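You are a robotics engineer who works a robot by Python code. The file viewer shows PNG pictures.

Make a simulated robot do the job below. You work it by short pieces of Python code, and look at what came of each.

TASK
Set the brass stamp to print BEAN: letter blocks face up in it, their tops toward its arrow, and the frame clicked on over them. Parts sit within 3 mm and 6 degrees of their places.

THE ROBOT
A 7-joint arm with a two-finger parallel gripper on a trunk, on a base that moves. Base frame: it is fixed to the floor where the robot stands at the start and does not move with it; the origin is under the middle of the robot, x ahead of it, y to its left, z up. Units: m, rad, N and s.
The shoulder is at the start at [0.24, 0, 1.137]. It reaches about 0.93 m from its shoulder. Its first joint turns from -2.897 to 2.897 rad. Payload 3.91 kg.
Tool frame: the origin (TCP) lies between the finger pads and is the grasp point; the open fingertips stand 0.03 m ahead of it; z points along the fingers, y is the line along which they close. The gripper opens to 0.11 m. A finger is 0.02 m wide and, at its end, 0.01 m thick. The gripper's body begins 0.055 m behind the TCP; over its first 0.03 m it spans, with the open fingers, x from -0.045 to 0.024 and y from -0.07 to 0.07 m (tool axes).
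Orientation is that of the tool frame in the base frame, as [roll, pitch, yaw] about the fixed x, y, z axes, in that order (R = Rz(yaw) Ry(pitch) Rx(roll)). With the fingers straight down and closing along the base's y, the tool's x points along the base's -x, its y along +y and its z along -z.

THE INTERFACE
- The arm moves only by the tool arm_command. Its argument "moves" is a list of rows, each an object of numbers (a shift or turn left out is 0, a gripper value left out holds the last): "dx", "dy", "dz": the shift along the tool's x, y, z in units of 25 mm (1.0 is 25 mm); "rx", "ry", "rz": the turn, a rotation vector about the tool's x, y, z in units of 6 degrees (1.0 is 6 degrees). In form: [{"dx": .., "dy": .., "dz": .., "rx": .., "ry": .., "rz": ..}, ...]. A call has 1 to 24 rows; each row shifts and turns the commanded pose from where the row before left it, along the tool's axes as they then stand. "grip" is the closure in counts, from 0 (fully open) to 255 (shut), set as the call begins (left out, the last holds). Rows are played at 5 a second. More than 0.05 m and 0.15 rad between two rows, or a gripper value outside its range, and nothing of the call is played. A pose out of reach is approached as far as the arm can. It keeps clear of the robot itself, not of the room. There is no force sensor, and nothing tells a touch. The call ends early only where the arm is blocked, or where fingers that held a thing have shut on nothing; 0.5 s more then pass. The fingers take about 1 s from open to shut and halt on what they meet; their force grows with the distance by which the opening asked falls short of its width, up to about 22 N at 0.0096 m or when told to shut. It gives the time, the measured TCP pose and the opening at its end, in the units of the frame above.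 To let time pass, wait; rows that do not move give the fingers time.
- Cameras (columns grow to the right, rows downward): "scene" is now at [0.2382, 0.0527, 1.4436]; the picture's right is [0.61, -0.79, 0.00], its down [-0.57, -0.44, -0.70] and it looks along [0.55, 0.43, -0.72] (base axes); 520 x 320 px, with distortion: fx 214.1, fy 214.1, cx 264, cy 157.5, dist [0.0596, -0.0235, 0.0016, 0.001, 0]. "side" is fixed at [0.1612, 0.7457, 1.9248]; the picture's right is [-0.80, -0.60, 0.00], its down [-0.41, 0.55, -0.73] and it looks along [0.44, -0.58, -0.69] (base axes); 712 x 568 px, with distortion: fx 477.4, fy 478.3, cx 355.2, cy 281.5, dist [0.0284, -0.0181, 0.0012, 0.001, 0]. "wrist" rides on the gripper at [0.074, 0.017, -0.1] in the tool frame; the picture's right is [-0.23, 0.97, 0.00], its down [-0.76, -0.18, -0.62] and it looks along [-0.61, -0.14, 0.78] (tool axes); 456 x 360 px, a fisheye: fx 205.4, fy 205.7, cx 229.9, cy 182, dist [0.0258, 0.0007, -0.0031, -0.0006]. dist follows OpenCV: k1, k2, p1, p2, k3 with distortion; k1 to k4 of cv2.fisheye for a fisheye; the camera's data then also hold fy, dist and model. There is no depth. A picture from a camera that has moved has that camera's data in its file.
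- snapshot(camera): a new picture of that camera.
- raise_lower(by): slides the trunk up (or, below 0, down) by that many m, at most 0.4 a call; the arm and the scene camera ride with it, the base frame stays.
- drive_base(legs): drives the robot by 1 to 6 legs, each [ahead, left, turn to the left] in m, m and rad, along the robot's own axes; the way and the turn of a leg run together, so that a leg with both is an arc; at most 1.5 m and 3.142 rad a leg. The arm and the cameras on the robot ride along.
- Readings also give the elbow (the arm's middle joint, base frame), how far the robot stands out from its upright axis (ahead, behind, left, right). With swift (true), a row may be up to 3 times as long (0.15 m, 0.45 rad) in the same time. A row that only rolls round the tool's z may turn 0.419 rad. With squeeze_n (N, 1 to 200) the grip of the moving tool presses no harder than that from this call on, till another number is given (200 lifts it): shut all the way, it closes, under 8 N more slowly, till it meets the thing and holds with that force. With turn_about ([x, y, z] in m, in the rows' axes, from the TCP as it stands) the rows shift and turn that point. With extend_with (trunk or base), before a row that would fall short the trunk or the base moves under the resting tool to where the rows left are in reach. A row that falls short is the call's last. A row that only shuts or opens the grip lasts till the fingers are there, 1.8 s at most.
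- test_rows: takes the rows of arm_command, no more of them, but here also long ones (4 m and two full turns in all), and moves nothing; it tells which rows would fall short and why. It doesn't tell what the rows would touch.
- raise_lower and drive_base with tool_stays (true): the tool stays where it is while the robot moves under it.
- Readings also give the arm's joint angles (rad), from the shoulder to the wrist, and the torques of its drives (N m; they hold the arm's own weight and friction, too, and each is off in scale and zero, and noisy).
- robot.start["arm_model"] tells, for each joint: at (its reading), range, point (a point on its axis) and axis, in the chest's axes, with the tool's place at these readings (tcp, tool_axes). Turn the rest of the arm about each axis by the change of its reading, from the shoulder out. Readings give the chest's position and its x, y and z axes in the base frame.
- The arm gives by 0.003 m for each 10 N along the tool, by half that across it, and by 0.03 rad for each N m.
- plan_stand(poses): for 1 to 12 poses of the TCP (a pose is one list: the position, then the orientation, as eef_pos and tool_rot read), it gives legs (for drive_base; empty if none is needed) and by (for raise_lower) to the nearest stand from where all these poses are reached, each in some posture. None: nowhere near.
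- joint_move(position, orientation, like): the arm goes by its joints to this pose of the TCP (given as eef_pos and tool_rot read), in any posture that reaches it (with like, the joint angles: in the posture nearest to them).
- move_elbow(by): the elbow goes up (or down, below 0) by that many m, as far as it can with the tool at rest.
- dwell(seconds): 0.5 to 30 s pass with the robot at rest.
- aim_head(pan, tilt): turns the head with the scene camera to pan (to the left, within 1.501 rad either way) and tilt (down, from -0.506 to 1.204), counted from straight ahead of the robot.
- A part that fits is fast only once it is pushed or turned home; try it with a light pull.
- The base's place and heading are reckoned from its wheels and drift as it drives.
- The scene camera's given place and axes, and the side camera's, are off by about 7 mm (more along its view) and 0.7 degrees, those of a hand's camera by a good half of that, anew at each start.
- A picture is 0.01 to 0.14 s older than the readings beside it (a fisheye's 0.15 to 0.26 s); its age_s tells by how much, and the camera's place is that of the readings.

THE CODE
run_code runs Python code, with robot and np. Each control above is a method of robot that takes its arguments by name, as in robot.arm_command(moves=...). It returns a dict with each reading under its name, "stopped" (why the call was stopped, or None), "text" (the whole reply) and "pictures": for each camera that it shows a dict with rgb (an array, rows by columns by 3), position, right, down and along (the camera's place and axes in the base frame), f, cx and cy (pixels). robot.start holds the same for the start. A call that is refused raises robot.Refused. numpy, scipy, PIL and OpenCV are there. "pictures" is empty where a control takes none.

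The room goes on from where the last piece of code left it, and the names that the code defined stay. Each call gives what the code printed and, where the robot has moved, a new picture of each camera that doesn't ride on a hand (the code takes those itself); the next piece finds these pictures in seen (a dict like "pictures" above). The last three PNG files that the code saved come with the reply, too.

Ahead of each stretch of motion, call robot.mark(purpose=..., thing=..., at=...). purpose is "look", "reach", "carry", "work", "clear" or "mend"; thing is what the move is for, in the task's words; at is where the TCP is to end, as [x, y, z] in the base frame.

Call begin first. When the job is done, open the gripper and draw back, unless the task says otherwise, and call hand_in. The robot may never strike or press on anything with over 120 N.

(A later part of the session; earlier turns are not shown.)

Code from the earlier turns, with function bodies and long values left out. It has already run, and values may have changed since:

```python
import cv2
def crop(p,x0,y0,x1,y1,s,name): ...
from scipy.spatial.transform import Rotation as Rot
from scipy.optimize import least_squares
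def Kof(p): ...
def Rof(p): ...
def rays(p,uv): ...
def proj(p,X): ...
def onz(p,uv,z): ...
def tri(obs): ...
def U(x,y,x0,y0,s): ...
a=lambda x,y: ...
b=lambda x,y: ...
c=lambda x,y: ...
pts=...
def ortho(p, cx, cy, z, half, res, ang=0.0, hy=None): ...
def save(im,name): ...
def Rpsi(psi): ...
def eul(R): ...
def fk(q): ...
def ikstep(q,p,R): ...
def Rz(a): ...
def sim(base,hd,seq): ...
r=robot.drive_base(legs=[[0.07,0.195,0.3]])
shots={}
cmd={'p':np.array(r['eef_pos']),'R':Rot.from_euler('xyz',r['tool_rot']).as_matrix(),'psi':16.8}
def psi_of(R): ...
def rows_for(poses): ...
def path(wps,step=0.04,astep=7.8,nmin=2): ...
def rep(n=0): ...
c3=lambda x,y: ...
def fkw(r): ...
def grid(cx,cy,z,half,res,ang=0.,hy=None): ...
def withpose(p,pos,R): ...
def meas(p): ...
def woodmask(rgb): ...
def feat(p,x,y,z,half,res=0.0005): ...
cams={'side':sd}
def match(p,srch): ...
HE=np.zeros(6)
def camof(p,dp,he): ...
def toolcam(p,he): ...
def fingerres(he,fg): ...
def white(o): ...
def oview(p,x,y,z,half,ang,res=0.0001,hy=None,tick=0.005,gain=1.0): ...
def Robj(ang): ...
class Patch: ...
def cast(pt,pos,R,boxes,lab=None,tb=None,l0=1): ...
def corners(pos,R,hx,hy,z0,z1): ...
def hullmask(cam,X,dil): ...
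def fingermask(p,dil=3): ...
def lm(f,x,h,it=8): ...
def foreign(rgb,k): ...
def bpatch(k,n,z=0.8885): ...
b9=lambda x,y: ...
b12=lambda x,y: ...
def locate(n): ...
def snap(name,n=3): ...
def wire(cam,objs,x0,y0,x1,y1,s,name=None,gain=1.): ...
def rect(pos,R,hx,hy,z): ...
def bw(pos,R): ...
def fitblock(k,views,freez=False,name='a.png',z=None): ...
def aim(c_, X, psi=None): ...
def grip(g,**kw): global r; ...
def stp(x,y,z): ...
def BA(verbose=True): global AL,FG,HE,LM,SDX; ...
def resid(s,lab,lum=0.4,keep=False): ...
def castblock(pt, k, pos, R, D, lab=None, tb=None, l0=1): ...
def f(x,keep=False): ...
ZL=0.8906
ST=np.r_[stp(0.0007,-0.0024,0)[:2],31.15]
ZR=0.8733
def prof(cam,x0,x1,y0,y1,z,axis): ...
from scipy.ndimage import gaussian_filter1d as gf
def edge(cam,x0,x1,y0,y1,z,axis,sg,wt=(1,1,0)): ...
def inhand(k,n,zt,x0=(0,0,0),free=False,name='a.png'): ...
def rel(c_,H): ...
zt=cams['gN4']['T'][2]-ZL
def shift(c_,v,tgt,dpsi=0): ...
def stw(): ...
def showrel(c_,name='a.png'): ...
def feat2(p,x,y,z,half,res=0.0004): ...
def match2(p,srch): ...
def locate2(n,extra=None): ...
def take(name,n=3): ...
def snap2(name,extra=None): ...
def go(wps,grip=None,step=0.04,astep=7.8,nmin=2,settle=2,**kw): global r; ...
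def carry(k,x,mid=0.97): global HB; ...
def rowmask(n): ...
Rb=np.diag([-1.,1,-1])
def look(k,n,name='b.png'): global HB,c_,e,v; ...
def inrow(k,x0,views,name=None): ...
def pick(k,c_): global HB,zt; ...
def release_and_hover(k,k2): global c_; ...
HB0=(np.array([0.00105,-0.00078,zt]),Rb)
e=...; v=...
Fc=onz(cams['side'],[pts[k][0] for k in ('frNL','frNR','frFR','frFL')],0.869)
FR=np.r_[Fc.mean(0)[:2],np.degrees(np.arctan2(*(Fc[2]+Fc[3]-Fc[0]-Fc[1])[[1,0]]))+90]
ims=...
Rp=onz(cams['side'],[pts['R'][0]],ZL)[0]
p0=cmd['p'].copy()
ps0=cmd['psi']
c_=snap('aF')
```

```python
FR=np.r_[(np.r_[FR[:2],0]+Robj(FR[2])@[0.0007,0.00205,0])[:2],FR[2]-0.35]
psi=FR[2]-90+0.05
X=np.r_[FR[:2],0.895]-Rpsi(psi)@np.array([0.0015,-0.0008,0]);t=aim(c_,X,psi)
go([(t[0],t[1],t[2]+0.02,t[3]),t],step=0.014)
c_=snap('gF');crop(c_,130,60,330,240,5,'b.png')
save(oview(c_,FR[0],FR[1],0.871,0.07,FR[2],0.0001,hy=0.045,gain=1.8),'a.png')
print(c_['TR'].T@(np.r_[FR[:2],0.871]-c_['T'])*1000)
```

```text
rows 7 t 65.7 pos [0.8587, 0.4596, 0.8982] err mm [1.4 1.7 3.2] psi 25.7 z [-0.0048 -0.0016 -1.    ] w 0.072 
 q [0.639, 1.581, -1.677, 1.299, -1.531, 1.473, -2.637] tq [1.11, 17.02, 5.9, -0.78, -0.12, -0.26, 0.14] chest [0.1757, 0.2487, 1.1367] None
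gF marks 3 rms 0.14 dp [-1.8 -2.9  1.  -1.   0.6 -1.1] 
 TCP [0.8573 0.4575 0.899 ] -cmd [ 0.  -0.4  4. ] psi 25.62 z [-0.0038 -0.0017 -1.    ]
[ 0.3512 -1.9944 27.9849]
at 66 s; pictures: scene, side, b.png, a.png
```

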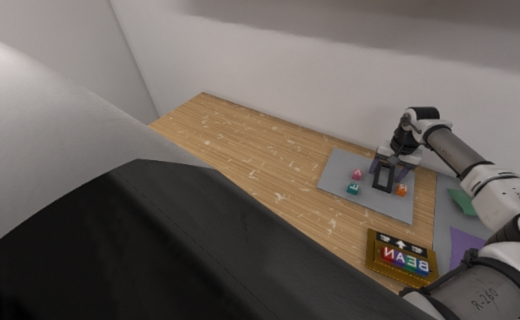

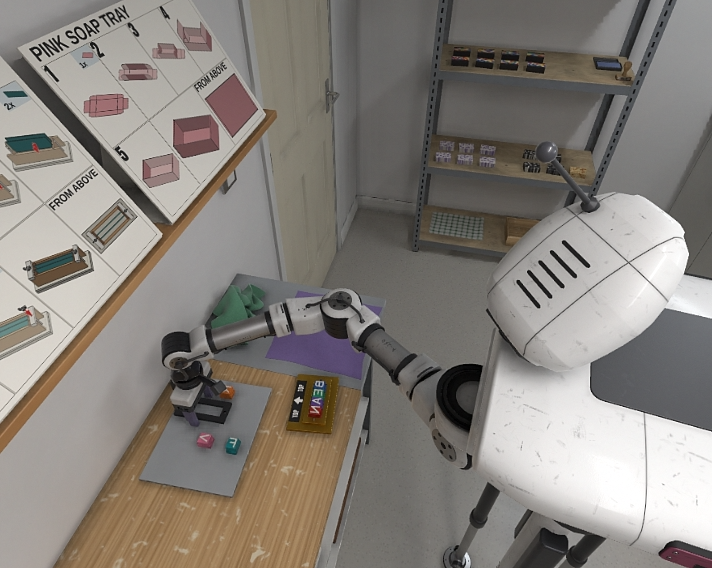

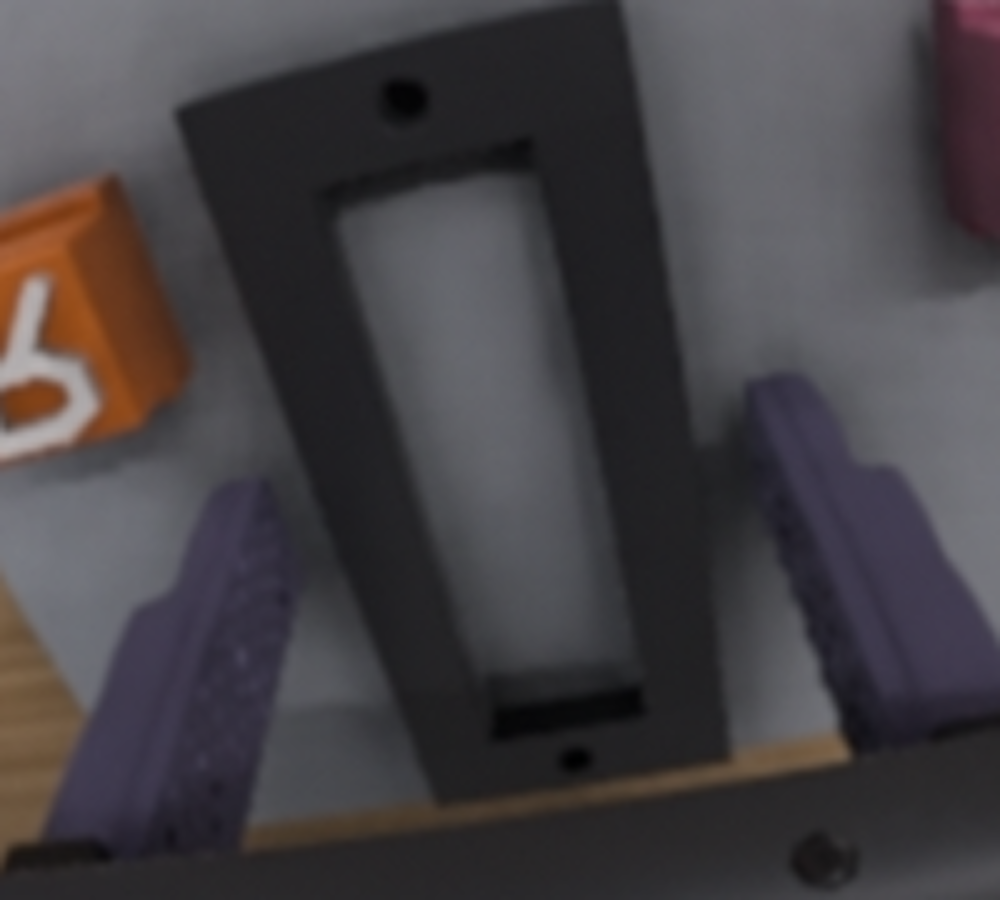

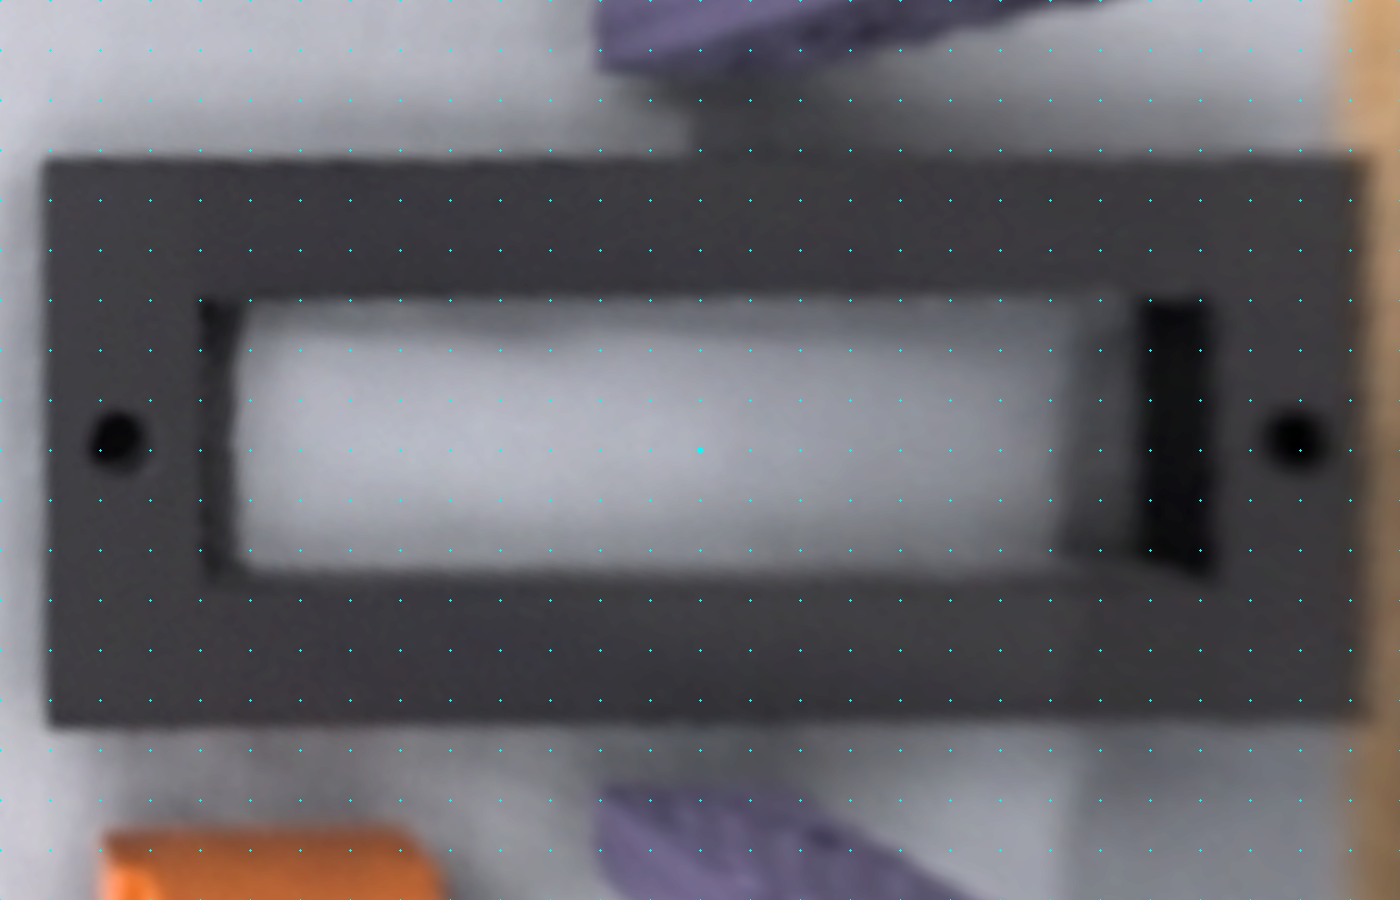

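```python
d=Rpsi(cmd['psi'])@np.array([-0.0005,-0.0012,-0.0038])
go([(*(cmd['p']+d),cmd['psi'])],step=0.02,settle=0)
grip(255)
c_=snap('cF');crop(c_,130,50,330,240,5,'b.png')
def castframe(pt,pos,R,F,lab=None,tb=None):
    L,W,l,w_,T,hx,hr=F/1000
    bx=[((-L/2,w_/2,-T),(L/2,W/2,0)),((-L/2,-W/2,-T),(L/2,-w_/2,0)),((-L/2,-w_/2,-T),(-l/2,w_/2,0)),((l/2,-w_/2,-T),(L/2,w_/2,0))]
    lab,tb,o,d=cast(pt,pos,R,bx,lab,tb,1);m=(lab>=1)&(lab<=12);lab[m]=(lab[m]-1)%3+1
    t=-o[2]/d[2];x=o[0]+t*d[0];y=o[1]+t*d[1];lab[(lab==3)&(np.hypot(abs(x)-hx,y)<hr)]=4
    return lab,tb
def sample(cam,X):
    uv=proj(cam,X.reshape(-1,3)).reshape(*X.shape[:2],2).astype(np.float32)
    return cv2.remap(cam['rgb'].astype(np.float32).max(2),uv[...,0],uv[...,1],cv2.INTER_CUBIC)
def frameobs(cam,pos,R,F,rng=2.5):
    # sub-pixel points on the top face's outer edges, and the two holes' centres
    L,W=F[0]/2,F[1]/2;s_=np.arange(-rng,rng+.01,0.1);obs=[]
    for ax,sg,ts in [(1,1,(-60,-50,-40,-30,-20,40,50,60)),(1,-1,(-60,-50,-40,-30,-20,40,50,60)),(0,-1,(-22,-11,0,11,22)),(0,1,(-22,-11,0,11,22))]:
        for t in ts:
            ss,tt=np.meshgrid(sg*((L,W)[ax]+s_),t+np.arange(-3,3.1,0.5));Q=np.stack([ss,tt,0*ss] if ax==0 else [tt,ss,0*ss],-1)/1000
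            g=gf(sample(cam,pos+Q@R.T).mean(0),3,order=1,mode='nearest');i=g.argmax()
            if 2<i<len(s_)-3 and g[i]>0.6: obs.append((ax,sg,proj(cam,[pos+R@Q[6,i]])[0]))
    holes=[]
    for sg in (-1,1):
        cc=np.array([sg*F[5],0.])
        for _ in range(4):
            xx,yy=np.meshgrid(np.arange(-4.5,4.6,.15),np.arange(-4.5,4.6,.15));I=sample(cam,pos+np.stack([xx+cc[0],yy+cc[1],0*xx],-1)/1000@R.T);rr=np.hypot(xx,yy)
            bg=np.median(I[(rr>3.8)&(rr<4.5)]);wt=np.clip(bg*0.8-I,0,bg*0.4)*(rr<4.2);cc=cc+[(wt*xx).sum()/(wt.sum()+1e-6),(wt*yy).sum()/(wt.sum()+1e-6)]
        holes.append((sg,proj(cam,[pos+R@np.r_[cc,0]/1000])[0]))
    return obs,holes
def fitframe(cam,pos,R,F,tilt=0.01,useholes=True):
    for rng in (4,2):
        obs,holes=frameobs(cam,pos,R,F,rng)
        def loc(x,uv):
            p_=pos+x[:3];R_=R@Rot.from_rotvec(x[3:]).as_matrix();o=R_.T@(cam['position']-p_);d=rays(cam,uv)@R_
            return (o-d*(o[2]/d[:,2])[:,None])*1000
        def res(x):
            Q=loc(x,[u for _,_,u in obs]);e=[(q[ax]-sg*F[ax]/2)/0.2 for q,(ax,sg,_) in zip(Q,obs)]
            H=loc(x,[u for _,u in holes]);e+=list((H[:,:2]-[[-F[5],0],[F[5],0]]).ravel()/0.15*useholes)
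            return np.r_[e,x[3]/0.004,x[4]/tilt]
        so=least_squares(res,np.zeros(6),x_scale=0.001,loss='cauchy');x=so.x;H=loc(x,[u for _,u in holes]);pos=pos+x[:3];R=R@Rot.from_rotvec(x[3:]).as_matrix()
    print('frame fit n',len(obs),'res mm',(so.fun[:len(obs)]*0.2).round(1),'holes',H[:,:2].round(2).ravel())
    return pos,R
FD=np.array([130.4,56,99.8,28,8,58.1,2.7])
for n in ('aF','gF','cF'):
    ps,R=fitframe(cams[n],np.r_[FR[:2],0.8715],Robj(FR[2]),FD);print(n,ps,Rot.from_matrix(Robj(FR[2]).T@R).as_rotvec(degrees=True))
HF=(c_['TR'].T@(ps-c_['T']),c_['TR'].T@R);print('in hand',HF[0]*1000,Rot.from_matrix(Rb.T@HF[1]).as_rotvec(degrees=True))
```

```text
rows 2 t 66.7 pos [0.8596, 0.4599, 0.8985] err mm [ 1.4  2.9 -0.3] psi 25.7 z [-0.0048 -0.0016 -1.    ] w 0.072 
 q [0.639, 1.583, -1.676, 1.297, -1.527, 1.477, -2.641] tq [0.89, 19.28, 7.37, -0.97, -0.01, 0.05, -0.01] chest [0.1761, 0.2489, 1.1365] None
rows 1 t 67.9 pos [0.8596, 0.4599, 0.8987] err mm [ 1.4  2.9 -0.1] psi 25.7 z [-0.0048 -0.0016 -1.    ] w 0.0549 
 q [0.639, 1.583, -1.676, 1.297, -1.527, 1.477, -2.641] tq [1.25, 18.9, 7.3, -0.9, 0.01, -0.06, 0.01] chest [0.1761, 0.2489, 1.1366] None
cF marks 3 rms 0.14 dp [-1.  -2.9  1.4 -1.   0.5 -2.1] 
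 TCP [0.8584 0.4569 0.9004] -cmd [ 0.2 -0.1  1.6] psi 25.56 z [-0.0047 -0.0022 -1.    ]
frame fit n 26 res mm [ 0.1  0.1 -0.  -0.1 -0.1 -0.1 -0.1  0.2 -0.1 -0.1 -0.   0.1  0.1  0.2  0.2 -0.  -0.  -0.  -0.  -0.  -0.1  0.   0.1  0.   0.2 -0.1] holes [-58.07   0.29  57.87  -0.13]
aF [0.8577 0.4554 0.8718] [-0.0601  0.2383  0.1608]
frame fit n 26 res mm [ 0.1  0.   0.  -0.1 -0.1 -0.2  0.1  0.1 -0.1 -0.  -0.   0.1  0.   0.3 -0.   0.  -0.  -0.   0.   0.  -0.2  0.   0.  -0.1  0.1 -0. ] holes [-58.03   0.23  58.09  -0.12]
gF [0.8567 0.4562 0.8733] [0.1134 0.2039 0.1491]
frame fit n 26 res mm [ 0.1  0.1 -0.  -0.1 -0.1 -0.3 -0.1  0.  -0.3 -0.  -0.   0.1  0.1  0.4  0.1 -0.1 -0.1 -0.1  0.1  0.  -0.1  0.  -0.1  0.  -0.   0.2] holes [-58.07   0.35  58.09   0.07]
cF [0.8572 0.4555 0.8732] [ 0.109  0.151 -0.12 ]
in hand [ 1.6064 -0.6586 27.2032] [ 0.106  -0.1437 -0.1323]
at 68 s; pictures: scene, side, b.png
```

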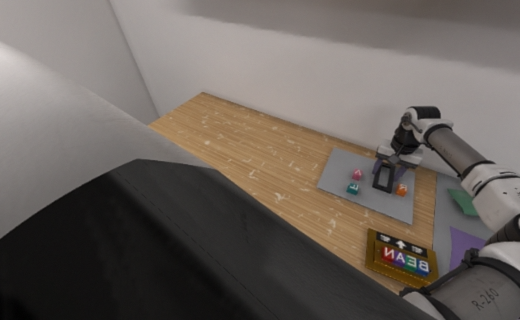

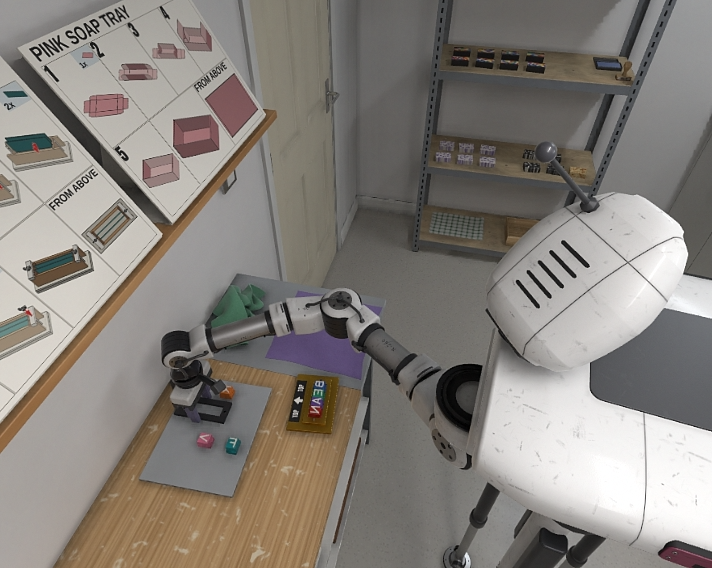

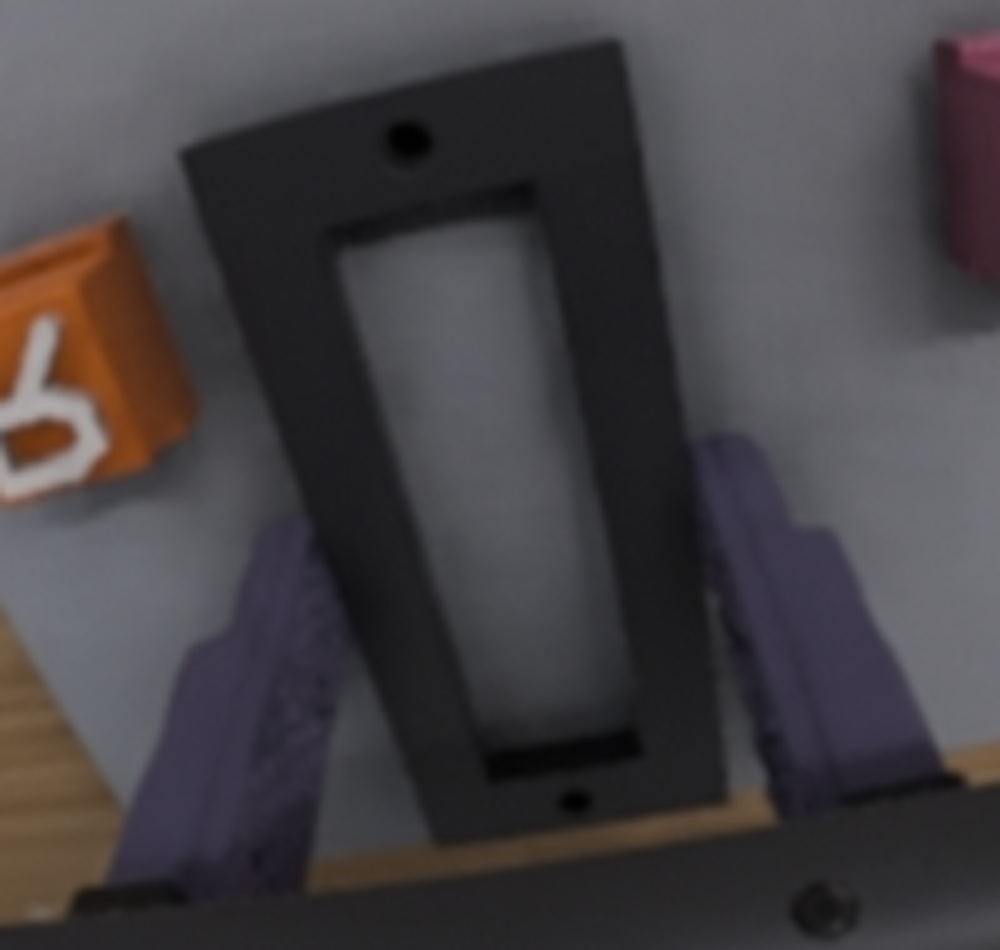

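```python
rowsI=[]
for sx in (-0.058,0.058):
    X=stp(sx,0,0);rowsI.append(np.hstack([oview(cams[n],X[0],X[1],0.8805,0.01,ST[2],0.0001,gain=1.5,tick=0.0025) for n in ('s2','hN0','hN3','hA0','hA1','hE0','hE1','hB0')]))
save(np.vstack(rowsI),'c.png')
robot.mark(purpose='carry',thing='frame',at=[float(q) for q in stp(0.001,0,0.9085)])
psi=ST[2]-90-0.05;OFFS=np.array([1.3,0.2,1.0]);tg=np.array([-0.3+HF[0][0]*1000,-0.3-HF[0][1]*1000,26+8+HF[0][2]*1000])-OFFS
X=stp(tg[0]/1000,tg[1]/1000,ZR+tg[2]/1000);p0=cmd['p'].copy();ps0=cmd['psi']
go([(p0[0],p0[1],0.945,ps0),((p0[0]+X[0])/2,(p0[1]+X[1])/2,0.968,(ps0+psi)/2),(X[0]+.002,X[1]+.002,0.956,psi),(*X,psi)],step=0.03,astep=7,settle=3)
def lookF(n):
    global c_,HF,v,e
    take(n);tc=toolcam(shots[n],HE);c_=locate2(n,rowmask(n)|hullmask(tc,corners(*HF,.0652,.028,-.008,0),4))
    HF=fitframe(tc,*HF,FD,useholes=False);print('in hand',HF[0]*1000,Rot.from_matrix(Rb.T@HF[1]).as_rotvec(degrees=True))
    pos=c_['T']+c_['TR']@HF[0];R=c_['TR']@HF[1];Rs=Robj(ST[2]);v=Rs.T@(pos+R@[0,0,-.008]-np.r_[ST[:2],ZR])*1000;e=Rot.from_matrix(Rs.T@R).as_rotvec(degrees=True)
    print('frame bottom in stamp',v.round(2),'rot',e.round(2));crop(c_,150,35,320,235,6,'a.png')
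lookF('hF0')
crop(robot.snapshot(camera='side')['pictures']['side'],280,370,350,440,12,'b.png')
```

```text
rows 19 t 71.8 pos [0.6425, 0.2689, 0.9348] err mm [1.1 1.2 1.3] psi -58.82 z [-0.0024  0.0009 -1.    ] w 0.0549 
 q [1.443, 1.726, -1.639, 2.258, -1.491, 1.419, -1.016] tq [0.92, 12.45, 6.88, -1.93, 0.01, 0.01, -0.03] chest [0.1762, 0.2489, 1.1365] None
hF0 marks 23 rms 0.09 dp [-1.  -2.5 -0.3 -0.9  1.2 -2.5] 
 TCP [0.6422 0.2657 0.9341] -cmd(stamp axes) [ 2.1 -0.3  0.6] psi -58.9
frame fit n 26 res mm [ 0.1  0.   0.  -0.1 -0.1 -0.2 -0.1  0.  -0.1 -0.1  0.   0.   0.1  0.3  0.   0.1 -0.1 -0.1 -0.1  0.1  0.1  0.1 -0.1  0.   0.  -0.1] holes [-55.42  -1.19  58.02   0.03]
in hand [ 1.7191 -0.6414 27.1497] [ 0.0716 -0.1167 -0.1686]
frame bottom in stamp [ 0.29 -0.89 25.67] rot [-0.08  0.   -0.22]
at 72 s; pictures: scene, side, c.png, a.png, b.png
```

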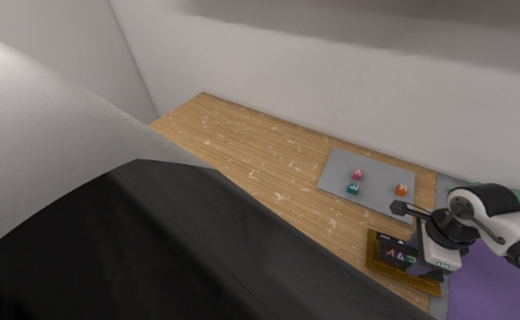

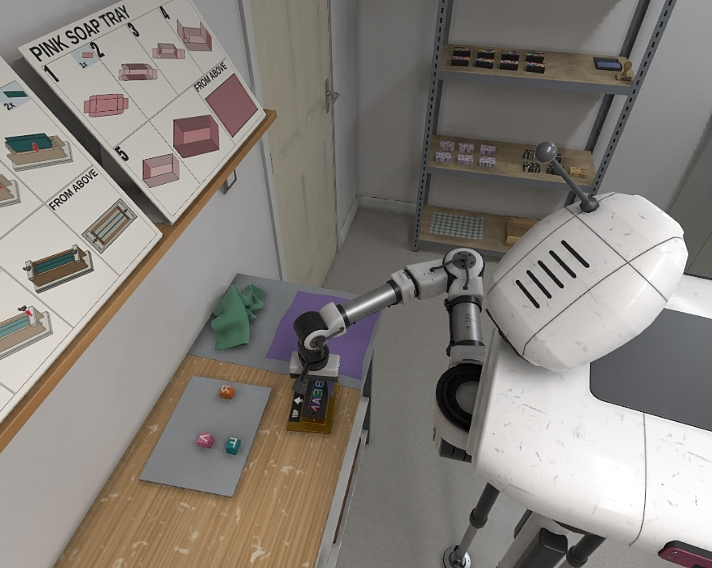

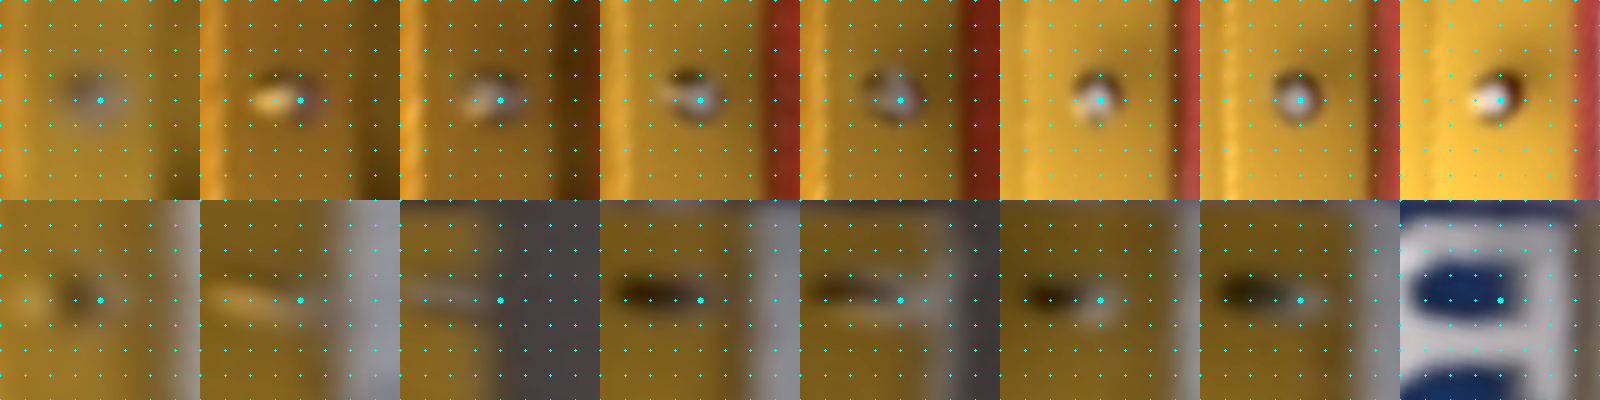

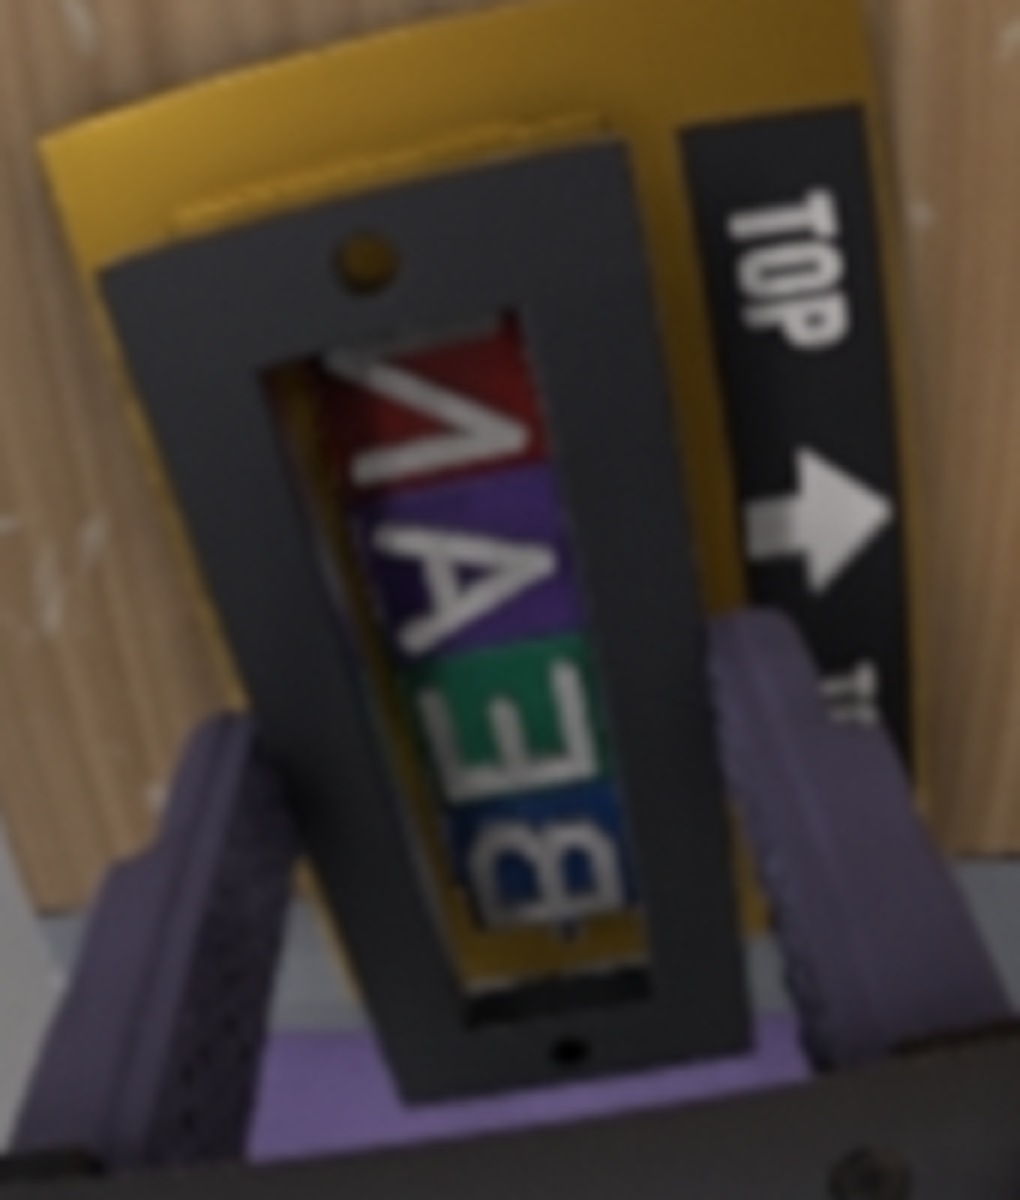

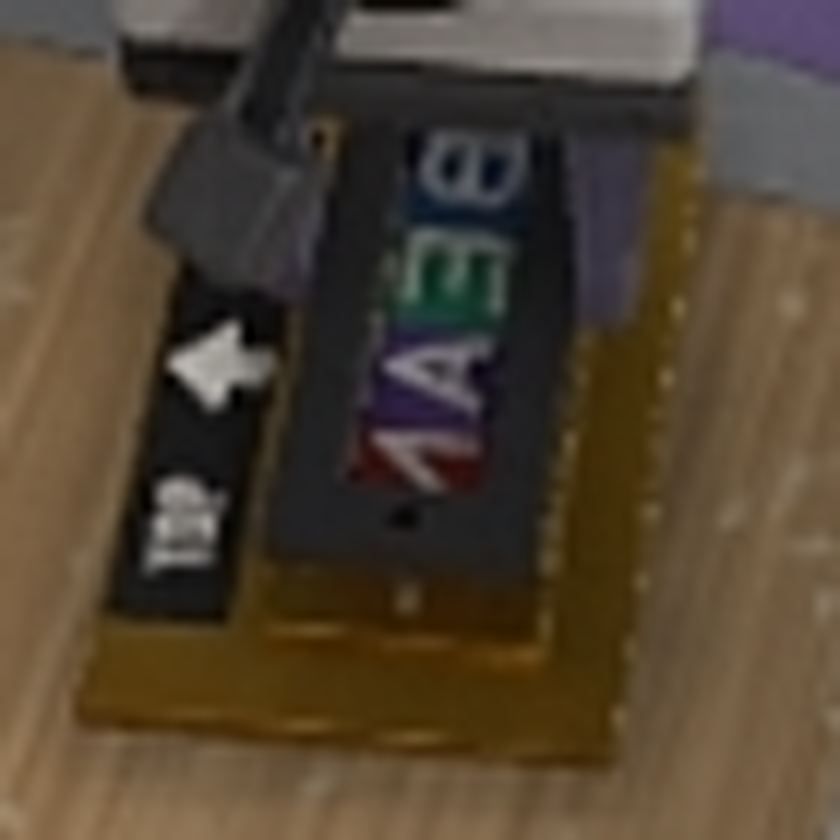

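```python
go([shift(c_,v,(-0.9,-0.15,21),-e[2])],step=0.008)
lookF('hF1')
if abs(v[1]+0.15)<0.7 and -2<v[0]<-0.1:
    go([shift(c_,v,(-0.8,-0.15,18),-e[2]),shift(c_,v,(-0.5,-0.1,11.5),-e[2])],step=0.005)
    lookF('hF2')
```

```text
rows 4 t 72.7 pos [0.6419, 0.2704, 0.9309] err mm [0.5 1.3 2.1] psi -58.82 z [-0.0024  0.0009 -1.    ] w 0.0549 
 q [1.438, 1.723, -1.649, 2.26, -1.501, 1.415, -1.011] tq [1.16, 12.27, 6.85, -1.19, 0.04, -0.04, -0.04] chest [0.1761, 0.2488, 1.1366] None
hF1 marks 24 rms 0.13 dp [-0.3 -2.2 -0.6 -0.2  1.3 -1.3] 
 TCP [0.642  0.2677 0.9302] -cmd(stamp axes) [ 1.4 -0.3  1.4] psi -58.86
frame fit n 26 res mm [ 0.1  0.   0.   0.  -0.1 -0.2 -0.1 -0.1 -0.2 -0.1  0.1  0.   0.2  0.2  0.   0.  -0.1  0.1  0.  -0.  -0.1 -0.  -0.   0.1  0.1 -0. ] holes [-55.76  -0.58  57.99   0.  ]
in hand [ 1.5739 -0.6481 27.2546] [ 0.1035 -0.145  -0.1705]
frame bottom in stamp [-1.36 -0.1  21.67] rot [-0.04 -0.04 -0.18]
rows 6 t 74.0 pos [0.6419, 0.2696, 0.9197] err mm [0.  1.3 1. ] psi -58.82 z [-0.0024  0.0009 -1.    ] w 0.0549 
 q [1.433, 1.71, -1.676, 2.257, -1.525, 1.401, -1.009] tq [0.95, 12.35, 6.82, -1.09, 0.01, -0.05, 0.02] chest [0.1761, 0.2489, 1.1365] None
hF2 marks 23 rms 0.13 dp [-0.1 -2.3  0.6 -0.5  0.9 -1.1] 
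 TCP [0.6428 0.2674 0.9203] -cmd(stamp axes) [1.3 0.3 1.7] psi -58.86
frame fit n 26 res mm [ 0.1 -0.   0.2 -0.1 -0.   0.  -0.1 -0.1 -0.2 -0.1  0.   0.1  0.2  0.3 -0.  -0.   0.1  0.1 -0.  -0.  -0.1  0.  -0.1  0.   0.1 -0. ] holes [-57.54  -0.37  57.89  -0.03]
in hand [ 1.525  -0.6065 27.1451] [ 0.1392 -0.0077 -0.1811]
frame bottom in stamp [-0.64  0.45 11.87] rot [-0.04  0.09 -0.19]
at 74 s; pictures: scene, side, a.png
```

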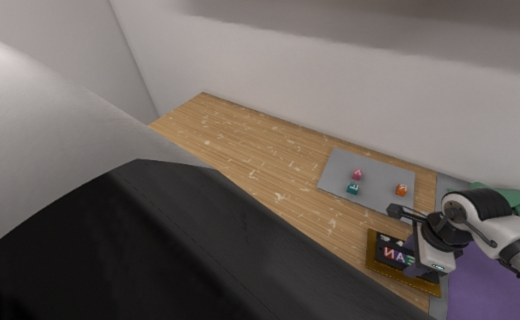

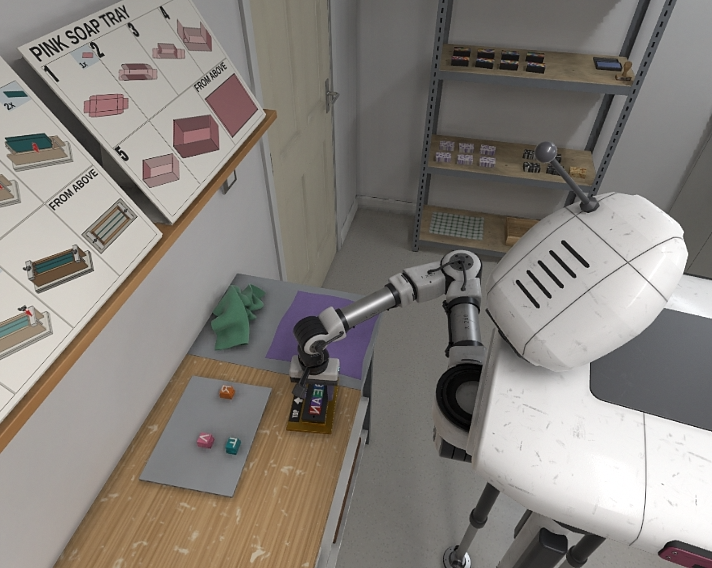

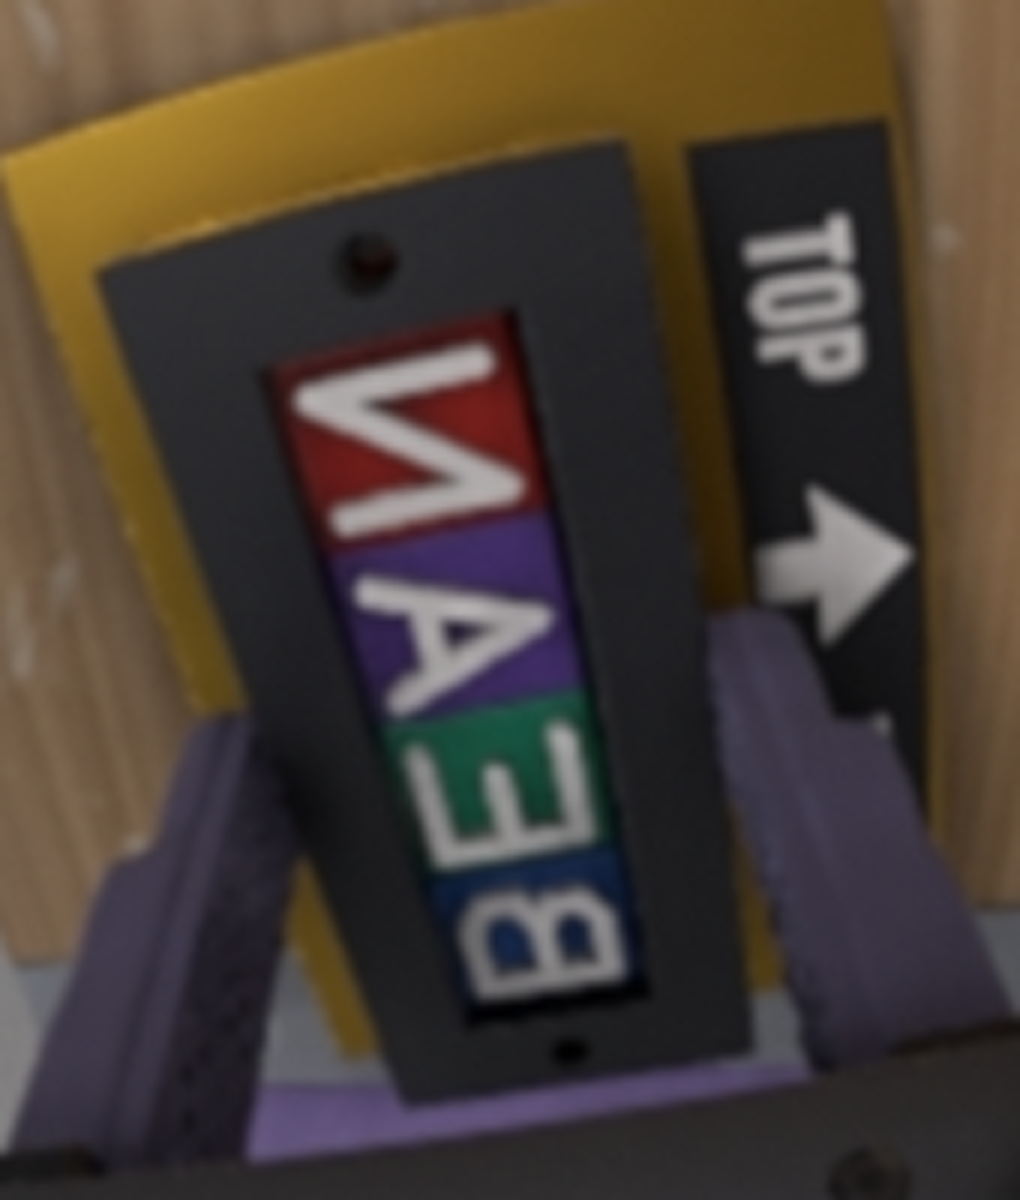

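```python
def force(r,r0):
    q=np.array(r['joint angles']);a0,R0,_=fk(q);J=[]
    for i in range(7):
        a1,R1,_=fk(q+1e-5*np.eye(7)[i]);J.append((a1-a0)/1e-5)
    F=np.linalg.lstsq(np.array(J),-(np.array(r['joint torques'])-np.array(r0)),rcond=None)[0]
    F=Robj(ST[2]).T@np.array(r['chest axes']).T@F;print('force on tool (stamp axes) N',F.round(1));return F
tq0=np.mean([shots[n]['r']['joint torques'] for n in ('hF1','hF2')],0)
go([shift(c_,v,(-0.4,-0.05,8)),shift(c_,v,(-0.4,-0.05,-0.5))],step=0.005)
lookF('hF3');force(r,tq0)
```

```text
rows 6 t 75.3 pos [0.6415, 0.2699, 0.912] err mm [-0.1  2.   5.7] psi -58.82 z [-0.0026  0.0031 -1.    ] w 0.0549 
 q [1.431, 1.7, -1.695, 2.255, -1.545, 1.391, -1.007] tq [0.9, 11.78, 4.54, -1.43, -0.1, 0.08, -0.04] chest [0.1757, 0.2488, 1.1367] None
hF3 marks 22 rms 0.08 dp [ 0.7 -2.6 -0.7 -0.4  1.6 -1.5] 
 TCP [0.6425 0.2672 0.9117] -cmd(stamp axes) [1.  0.4 5.4] psi -58.84
frame fit n 24 res mm [ 0.1 -0.2  0.3 -0.2 -0.1  0.  -0.2 -0.1  0.1  0.1  0.1  0.4  0.   0.  -0.1  0.1  0.  -0.1 -0.1 -0.1  0.   0.1  0.  -0.1] holes [-57.62   0.16  59.19  -0.55]
in hand [ 1.6191 -0.5547 27.0148] [ 0.1715  0.1052 -0.2258]
frame bottom in stamp [-0.81  0.28  3.35] rot [ 0.13  0.32 -0.22]
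force on tool (stamp axes) N [-0.8 -0.3  6.6]
at 75 s; pictures: scene, side, a.png
```

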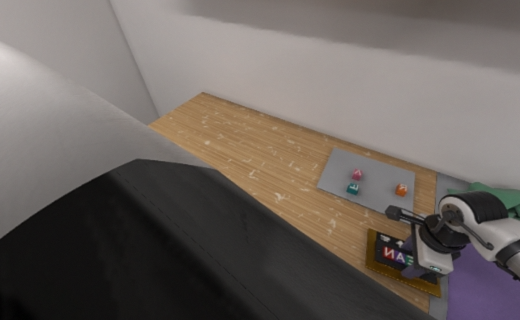

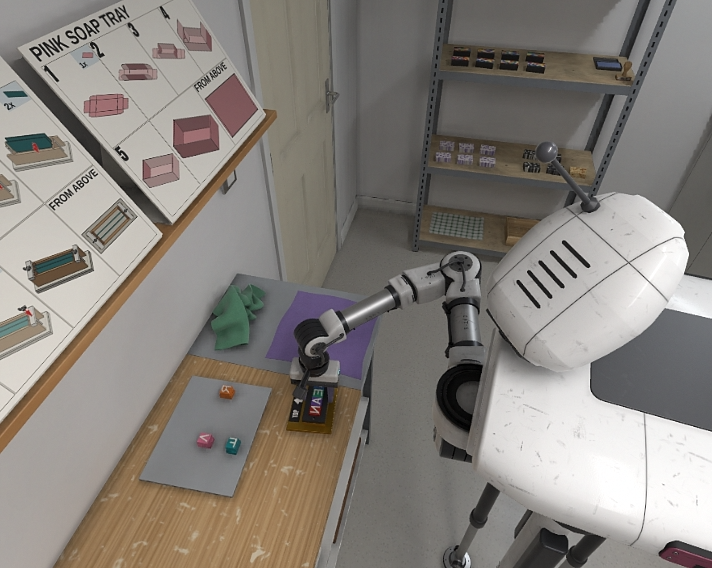

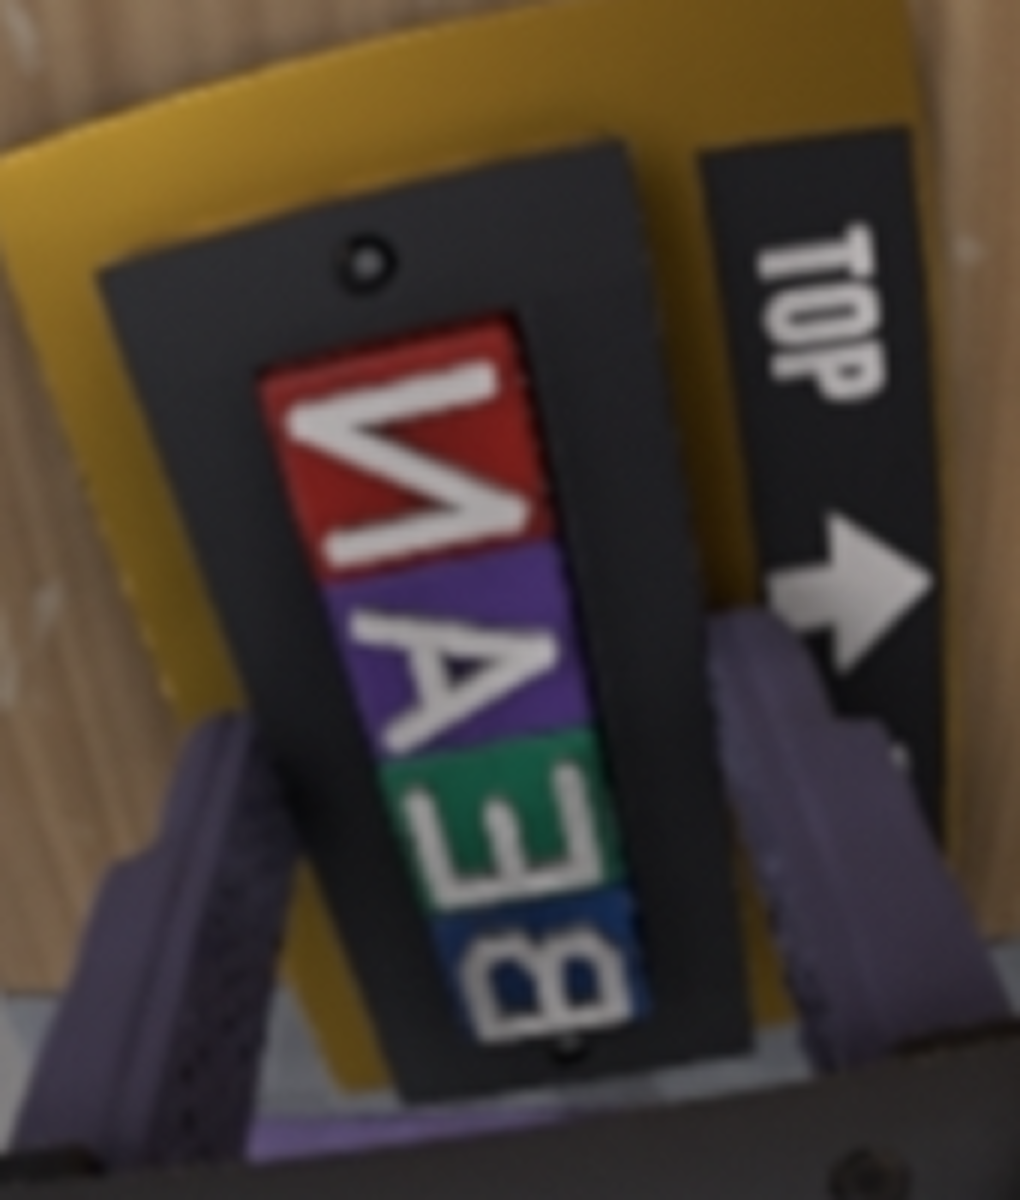

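```python
robot.mark(purpose='work',thing='frame',at=[float(q) for q in stp(0.001,0,0.908)])
go([(*(cmd['p']+[0,0,-0.007]),cmd['psi'])],step=0.004)
lookF('hF4');force(r,tq0)
```

```text
rows 5 t 76.4 pos [0.6413, 0.27, 0.9115] err mm [-0.3  2.1 12.2] psi -58.76 z [ 0.0079  0.0036 -1.    ] w 0.0549 
 q [1.431, 1.7, -1.698, 2.26, -1.557, 1.386, -1.002] tq [1.18, 8.35, -1.44, 0.2, 0.37, 0.08, 0.01] chest [0.1741, 0.249, 1.137] None
hF4 marks 22 rms 0.09 dp [ 0.4 -2.8 -0.4 -1.6  1.1 -1.9] 
 TCP [0.6422 0.2672 0.9112] -cmd(stamp axes) [ 0.9  0.2 11.9] psi -58.85
frame fit n 24 res mm [ 0.1  0.   0.  -0.5 -0.1 -0.1 -0.3 -0.2  0.   0.1  0.2  0.3  0.   0.   0.   0.1  0.  -0.1 -0.1  0.   0.1  0.3 -0.  -0.2] holes [-57.71   0.34  59.59  -0.55]
in hand [ 1.5823 -0.526  26.5043] [-0.0105  0.4934 -0.2011]
frame bottom in stamp [-0.82  0.3   3.39] rot [ 0.38  0.39 -0.2 ]
force on tool (stamp axes) N [ 1.3  2.3 23.2]
at 76 s; pictures: scene, side, a.png
```

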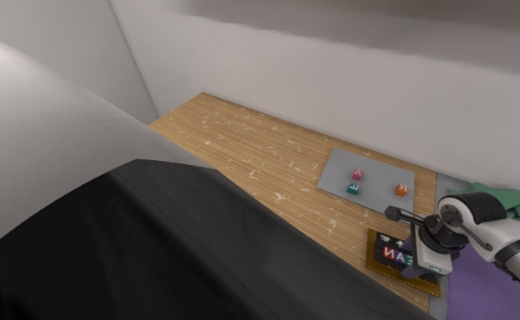

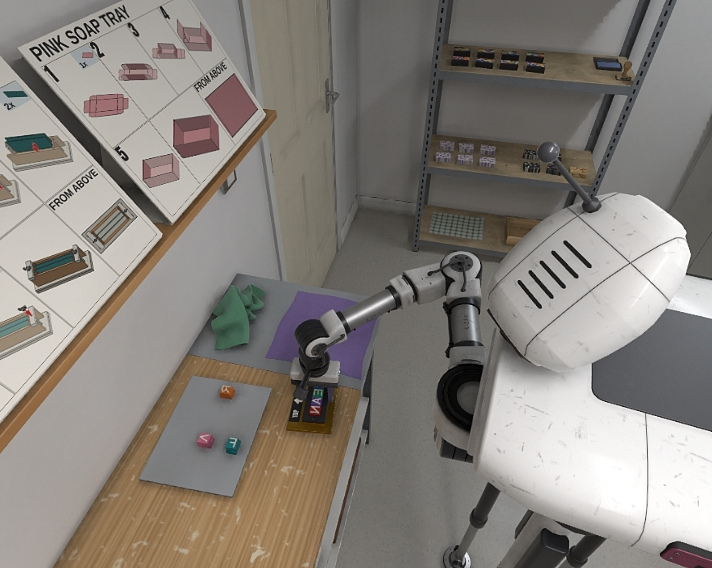

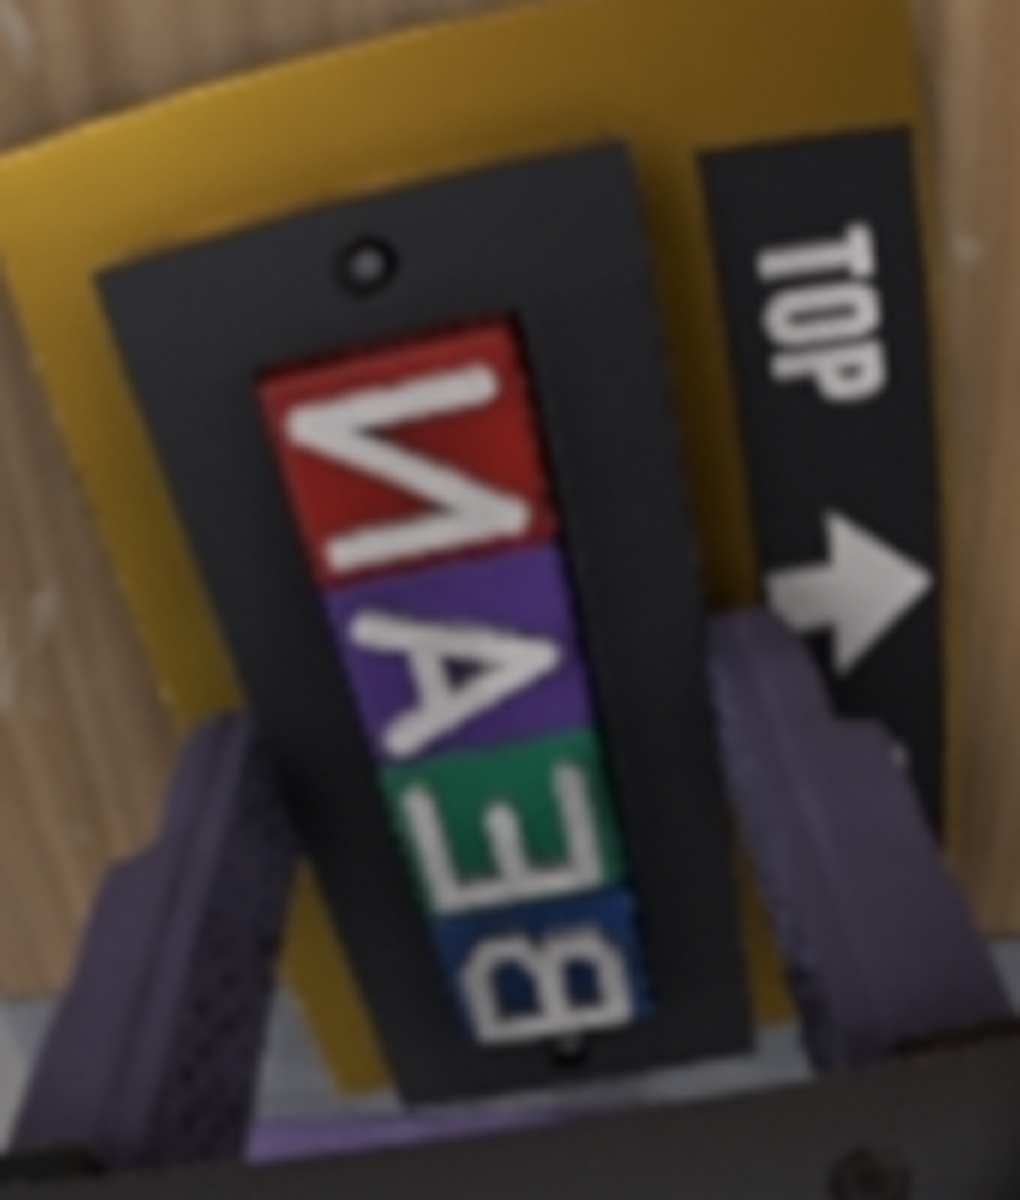

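```python
go([(cmd['p'][0],cmd['p'][1],0.9148,cmd['psi'])],step=0.006)
lookF('hF5');force(r,tq0)
crop(robot.snapshot(camera='scene')['pictures']['scene'],355,215,465,305,10,'b.png')
```

```text
rows 6 t 77.8 pos [0.6409, 0.2696, 0.9165] err mm [-0.7  1.7  1.7] psi -58.65 z [-0.0024  0.0009 -1.    ] w 0.0549 
 q [1.433, 1.71, -1.682, 2.262, -1.532, 1.396, -1.005] tq [1.06, 11.75, 6.51, -1.57, -0.01, -0.06, -0.04] chest [0.1748, 0.2484, 1.1371] None
hF5 marks 23 rms 0.1 dp [ 0.2 -2.4  0.  -0.3  1.8 -0.3] 
 TCP [0.6413 0.2676 0.9168] -cmd(stamp axes) [ 0.1 -0.4  2. ] psi -58.72
frame fit n 24 res mm [ 0.1 -0.2  0.1 -0.2 -0.2 -0.1 -0.2 -0.1  0.   0.   0.2  0.3  0.1  0.  -0.1  0.1 -0.4  0.   0.   0.1  0.1  0.6 -0.3 -0. ] holes [-57.63  -1.08  58.09  -0.03]
in hand [ 1.7079 -0.5472 26.4008] [-0.2546  0.3757 -0.2046]
frame bottom in stamp [-1.79 -0.67  9.07] rot [-0.38  0.46 -0.07]
force on tool (stamp axes) N [-0.4 -1.1  2.2]
at 78 s; pictures: scene, side, a.png, b.png
```

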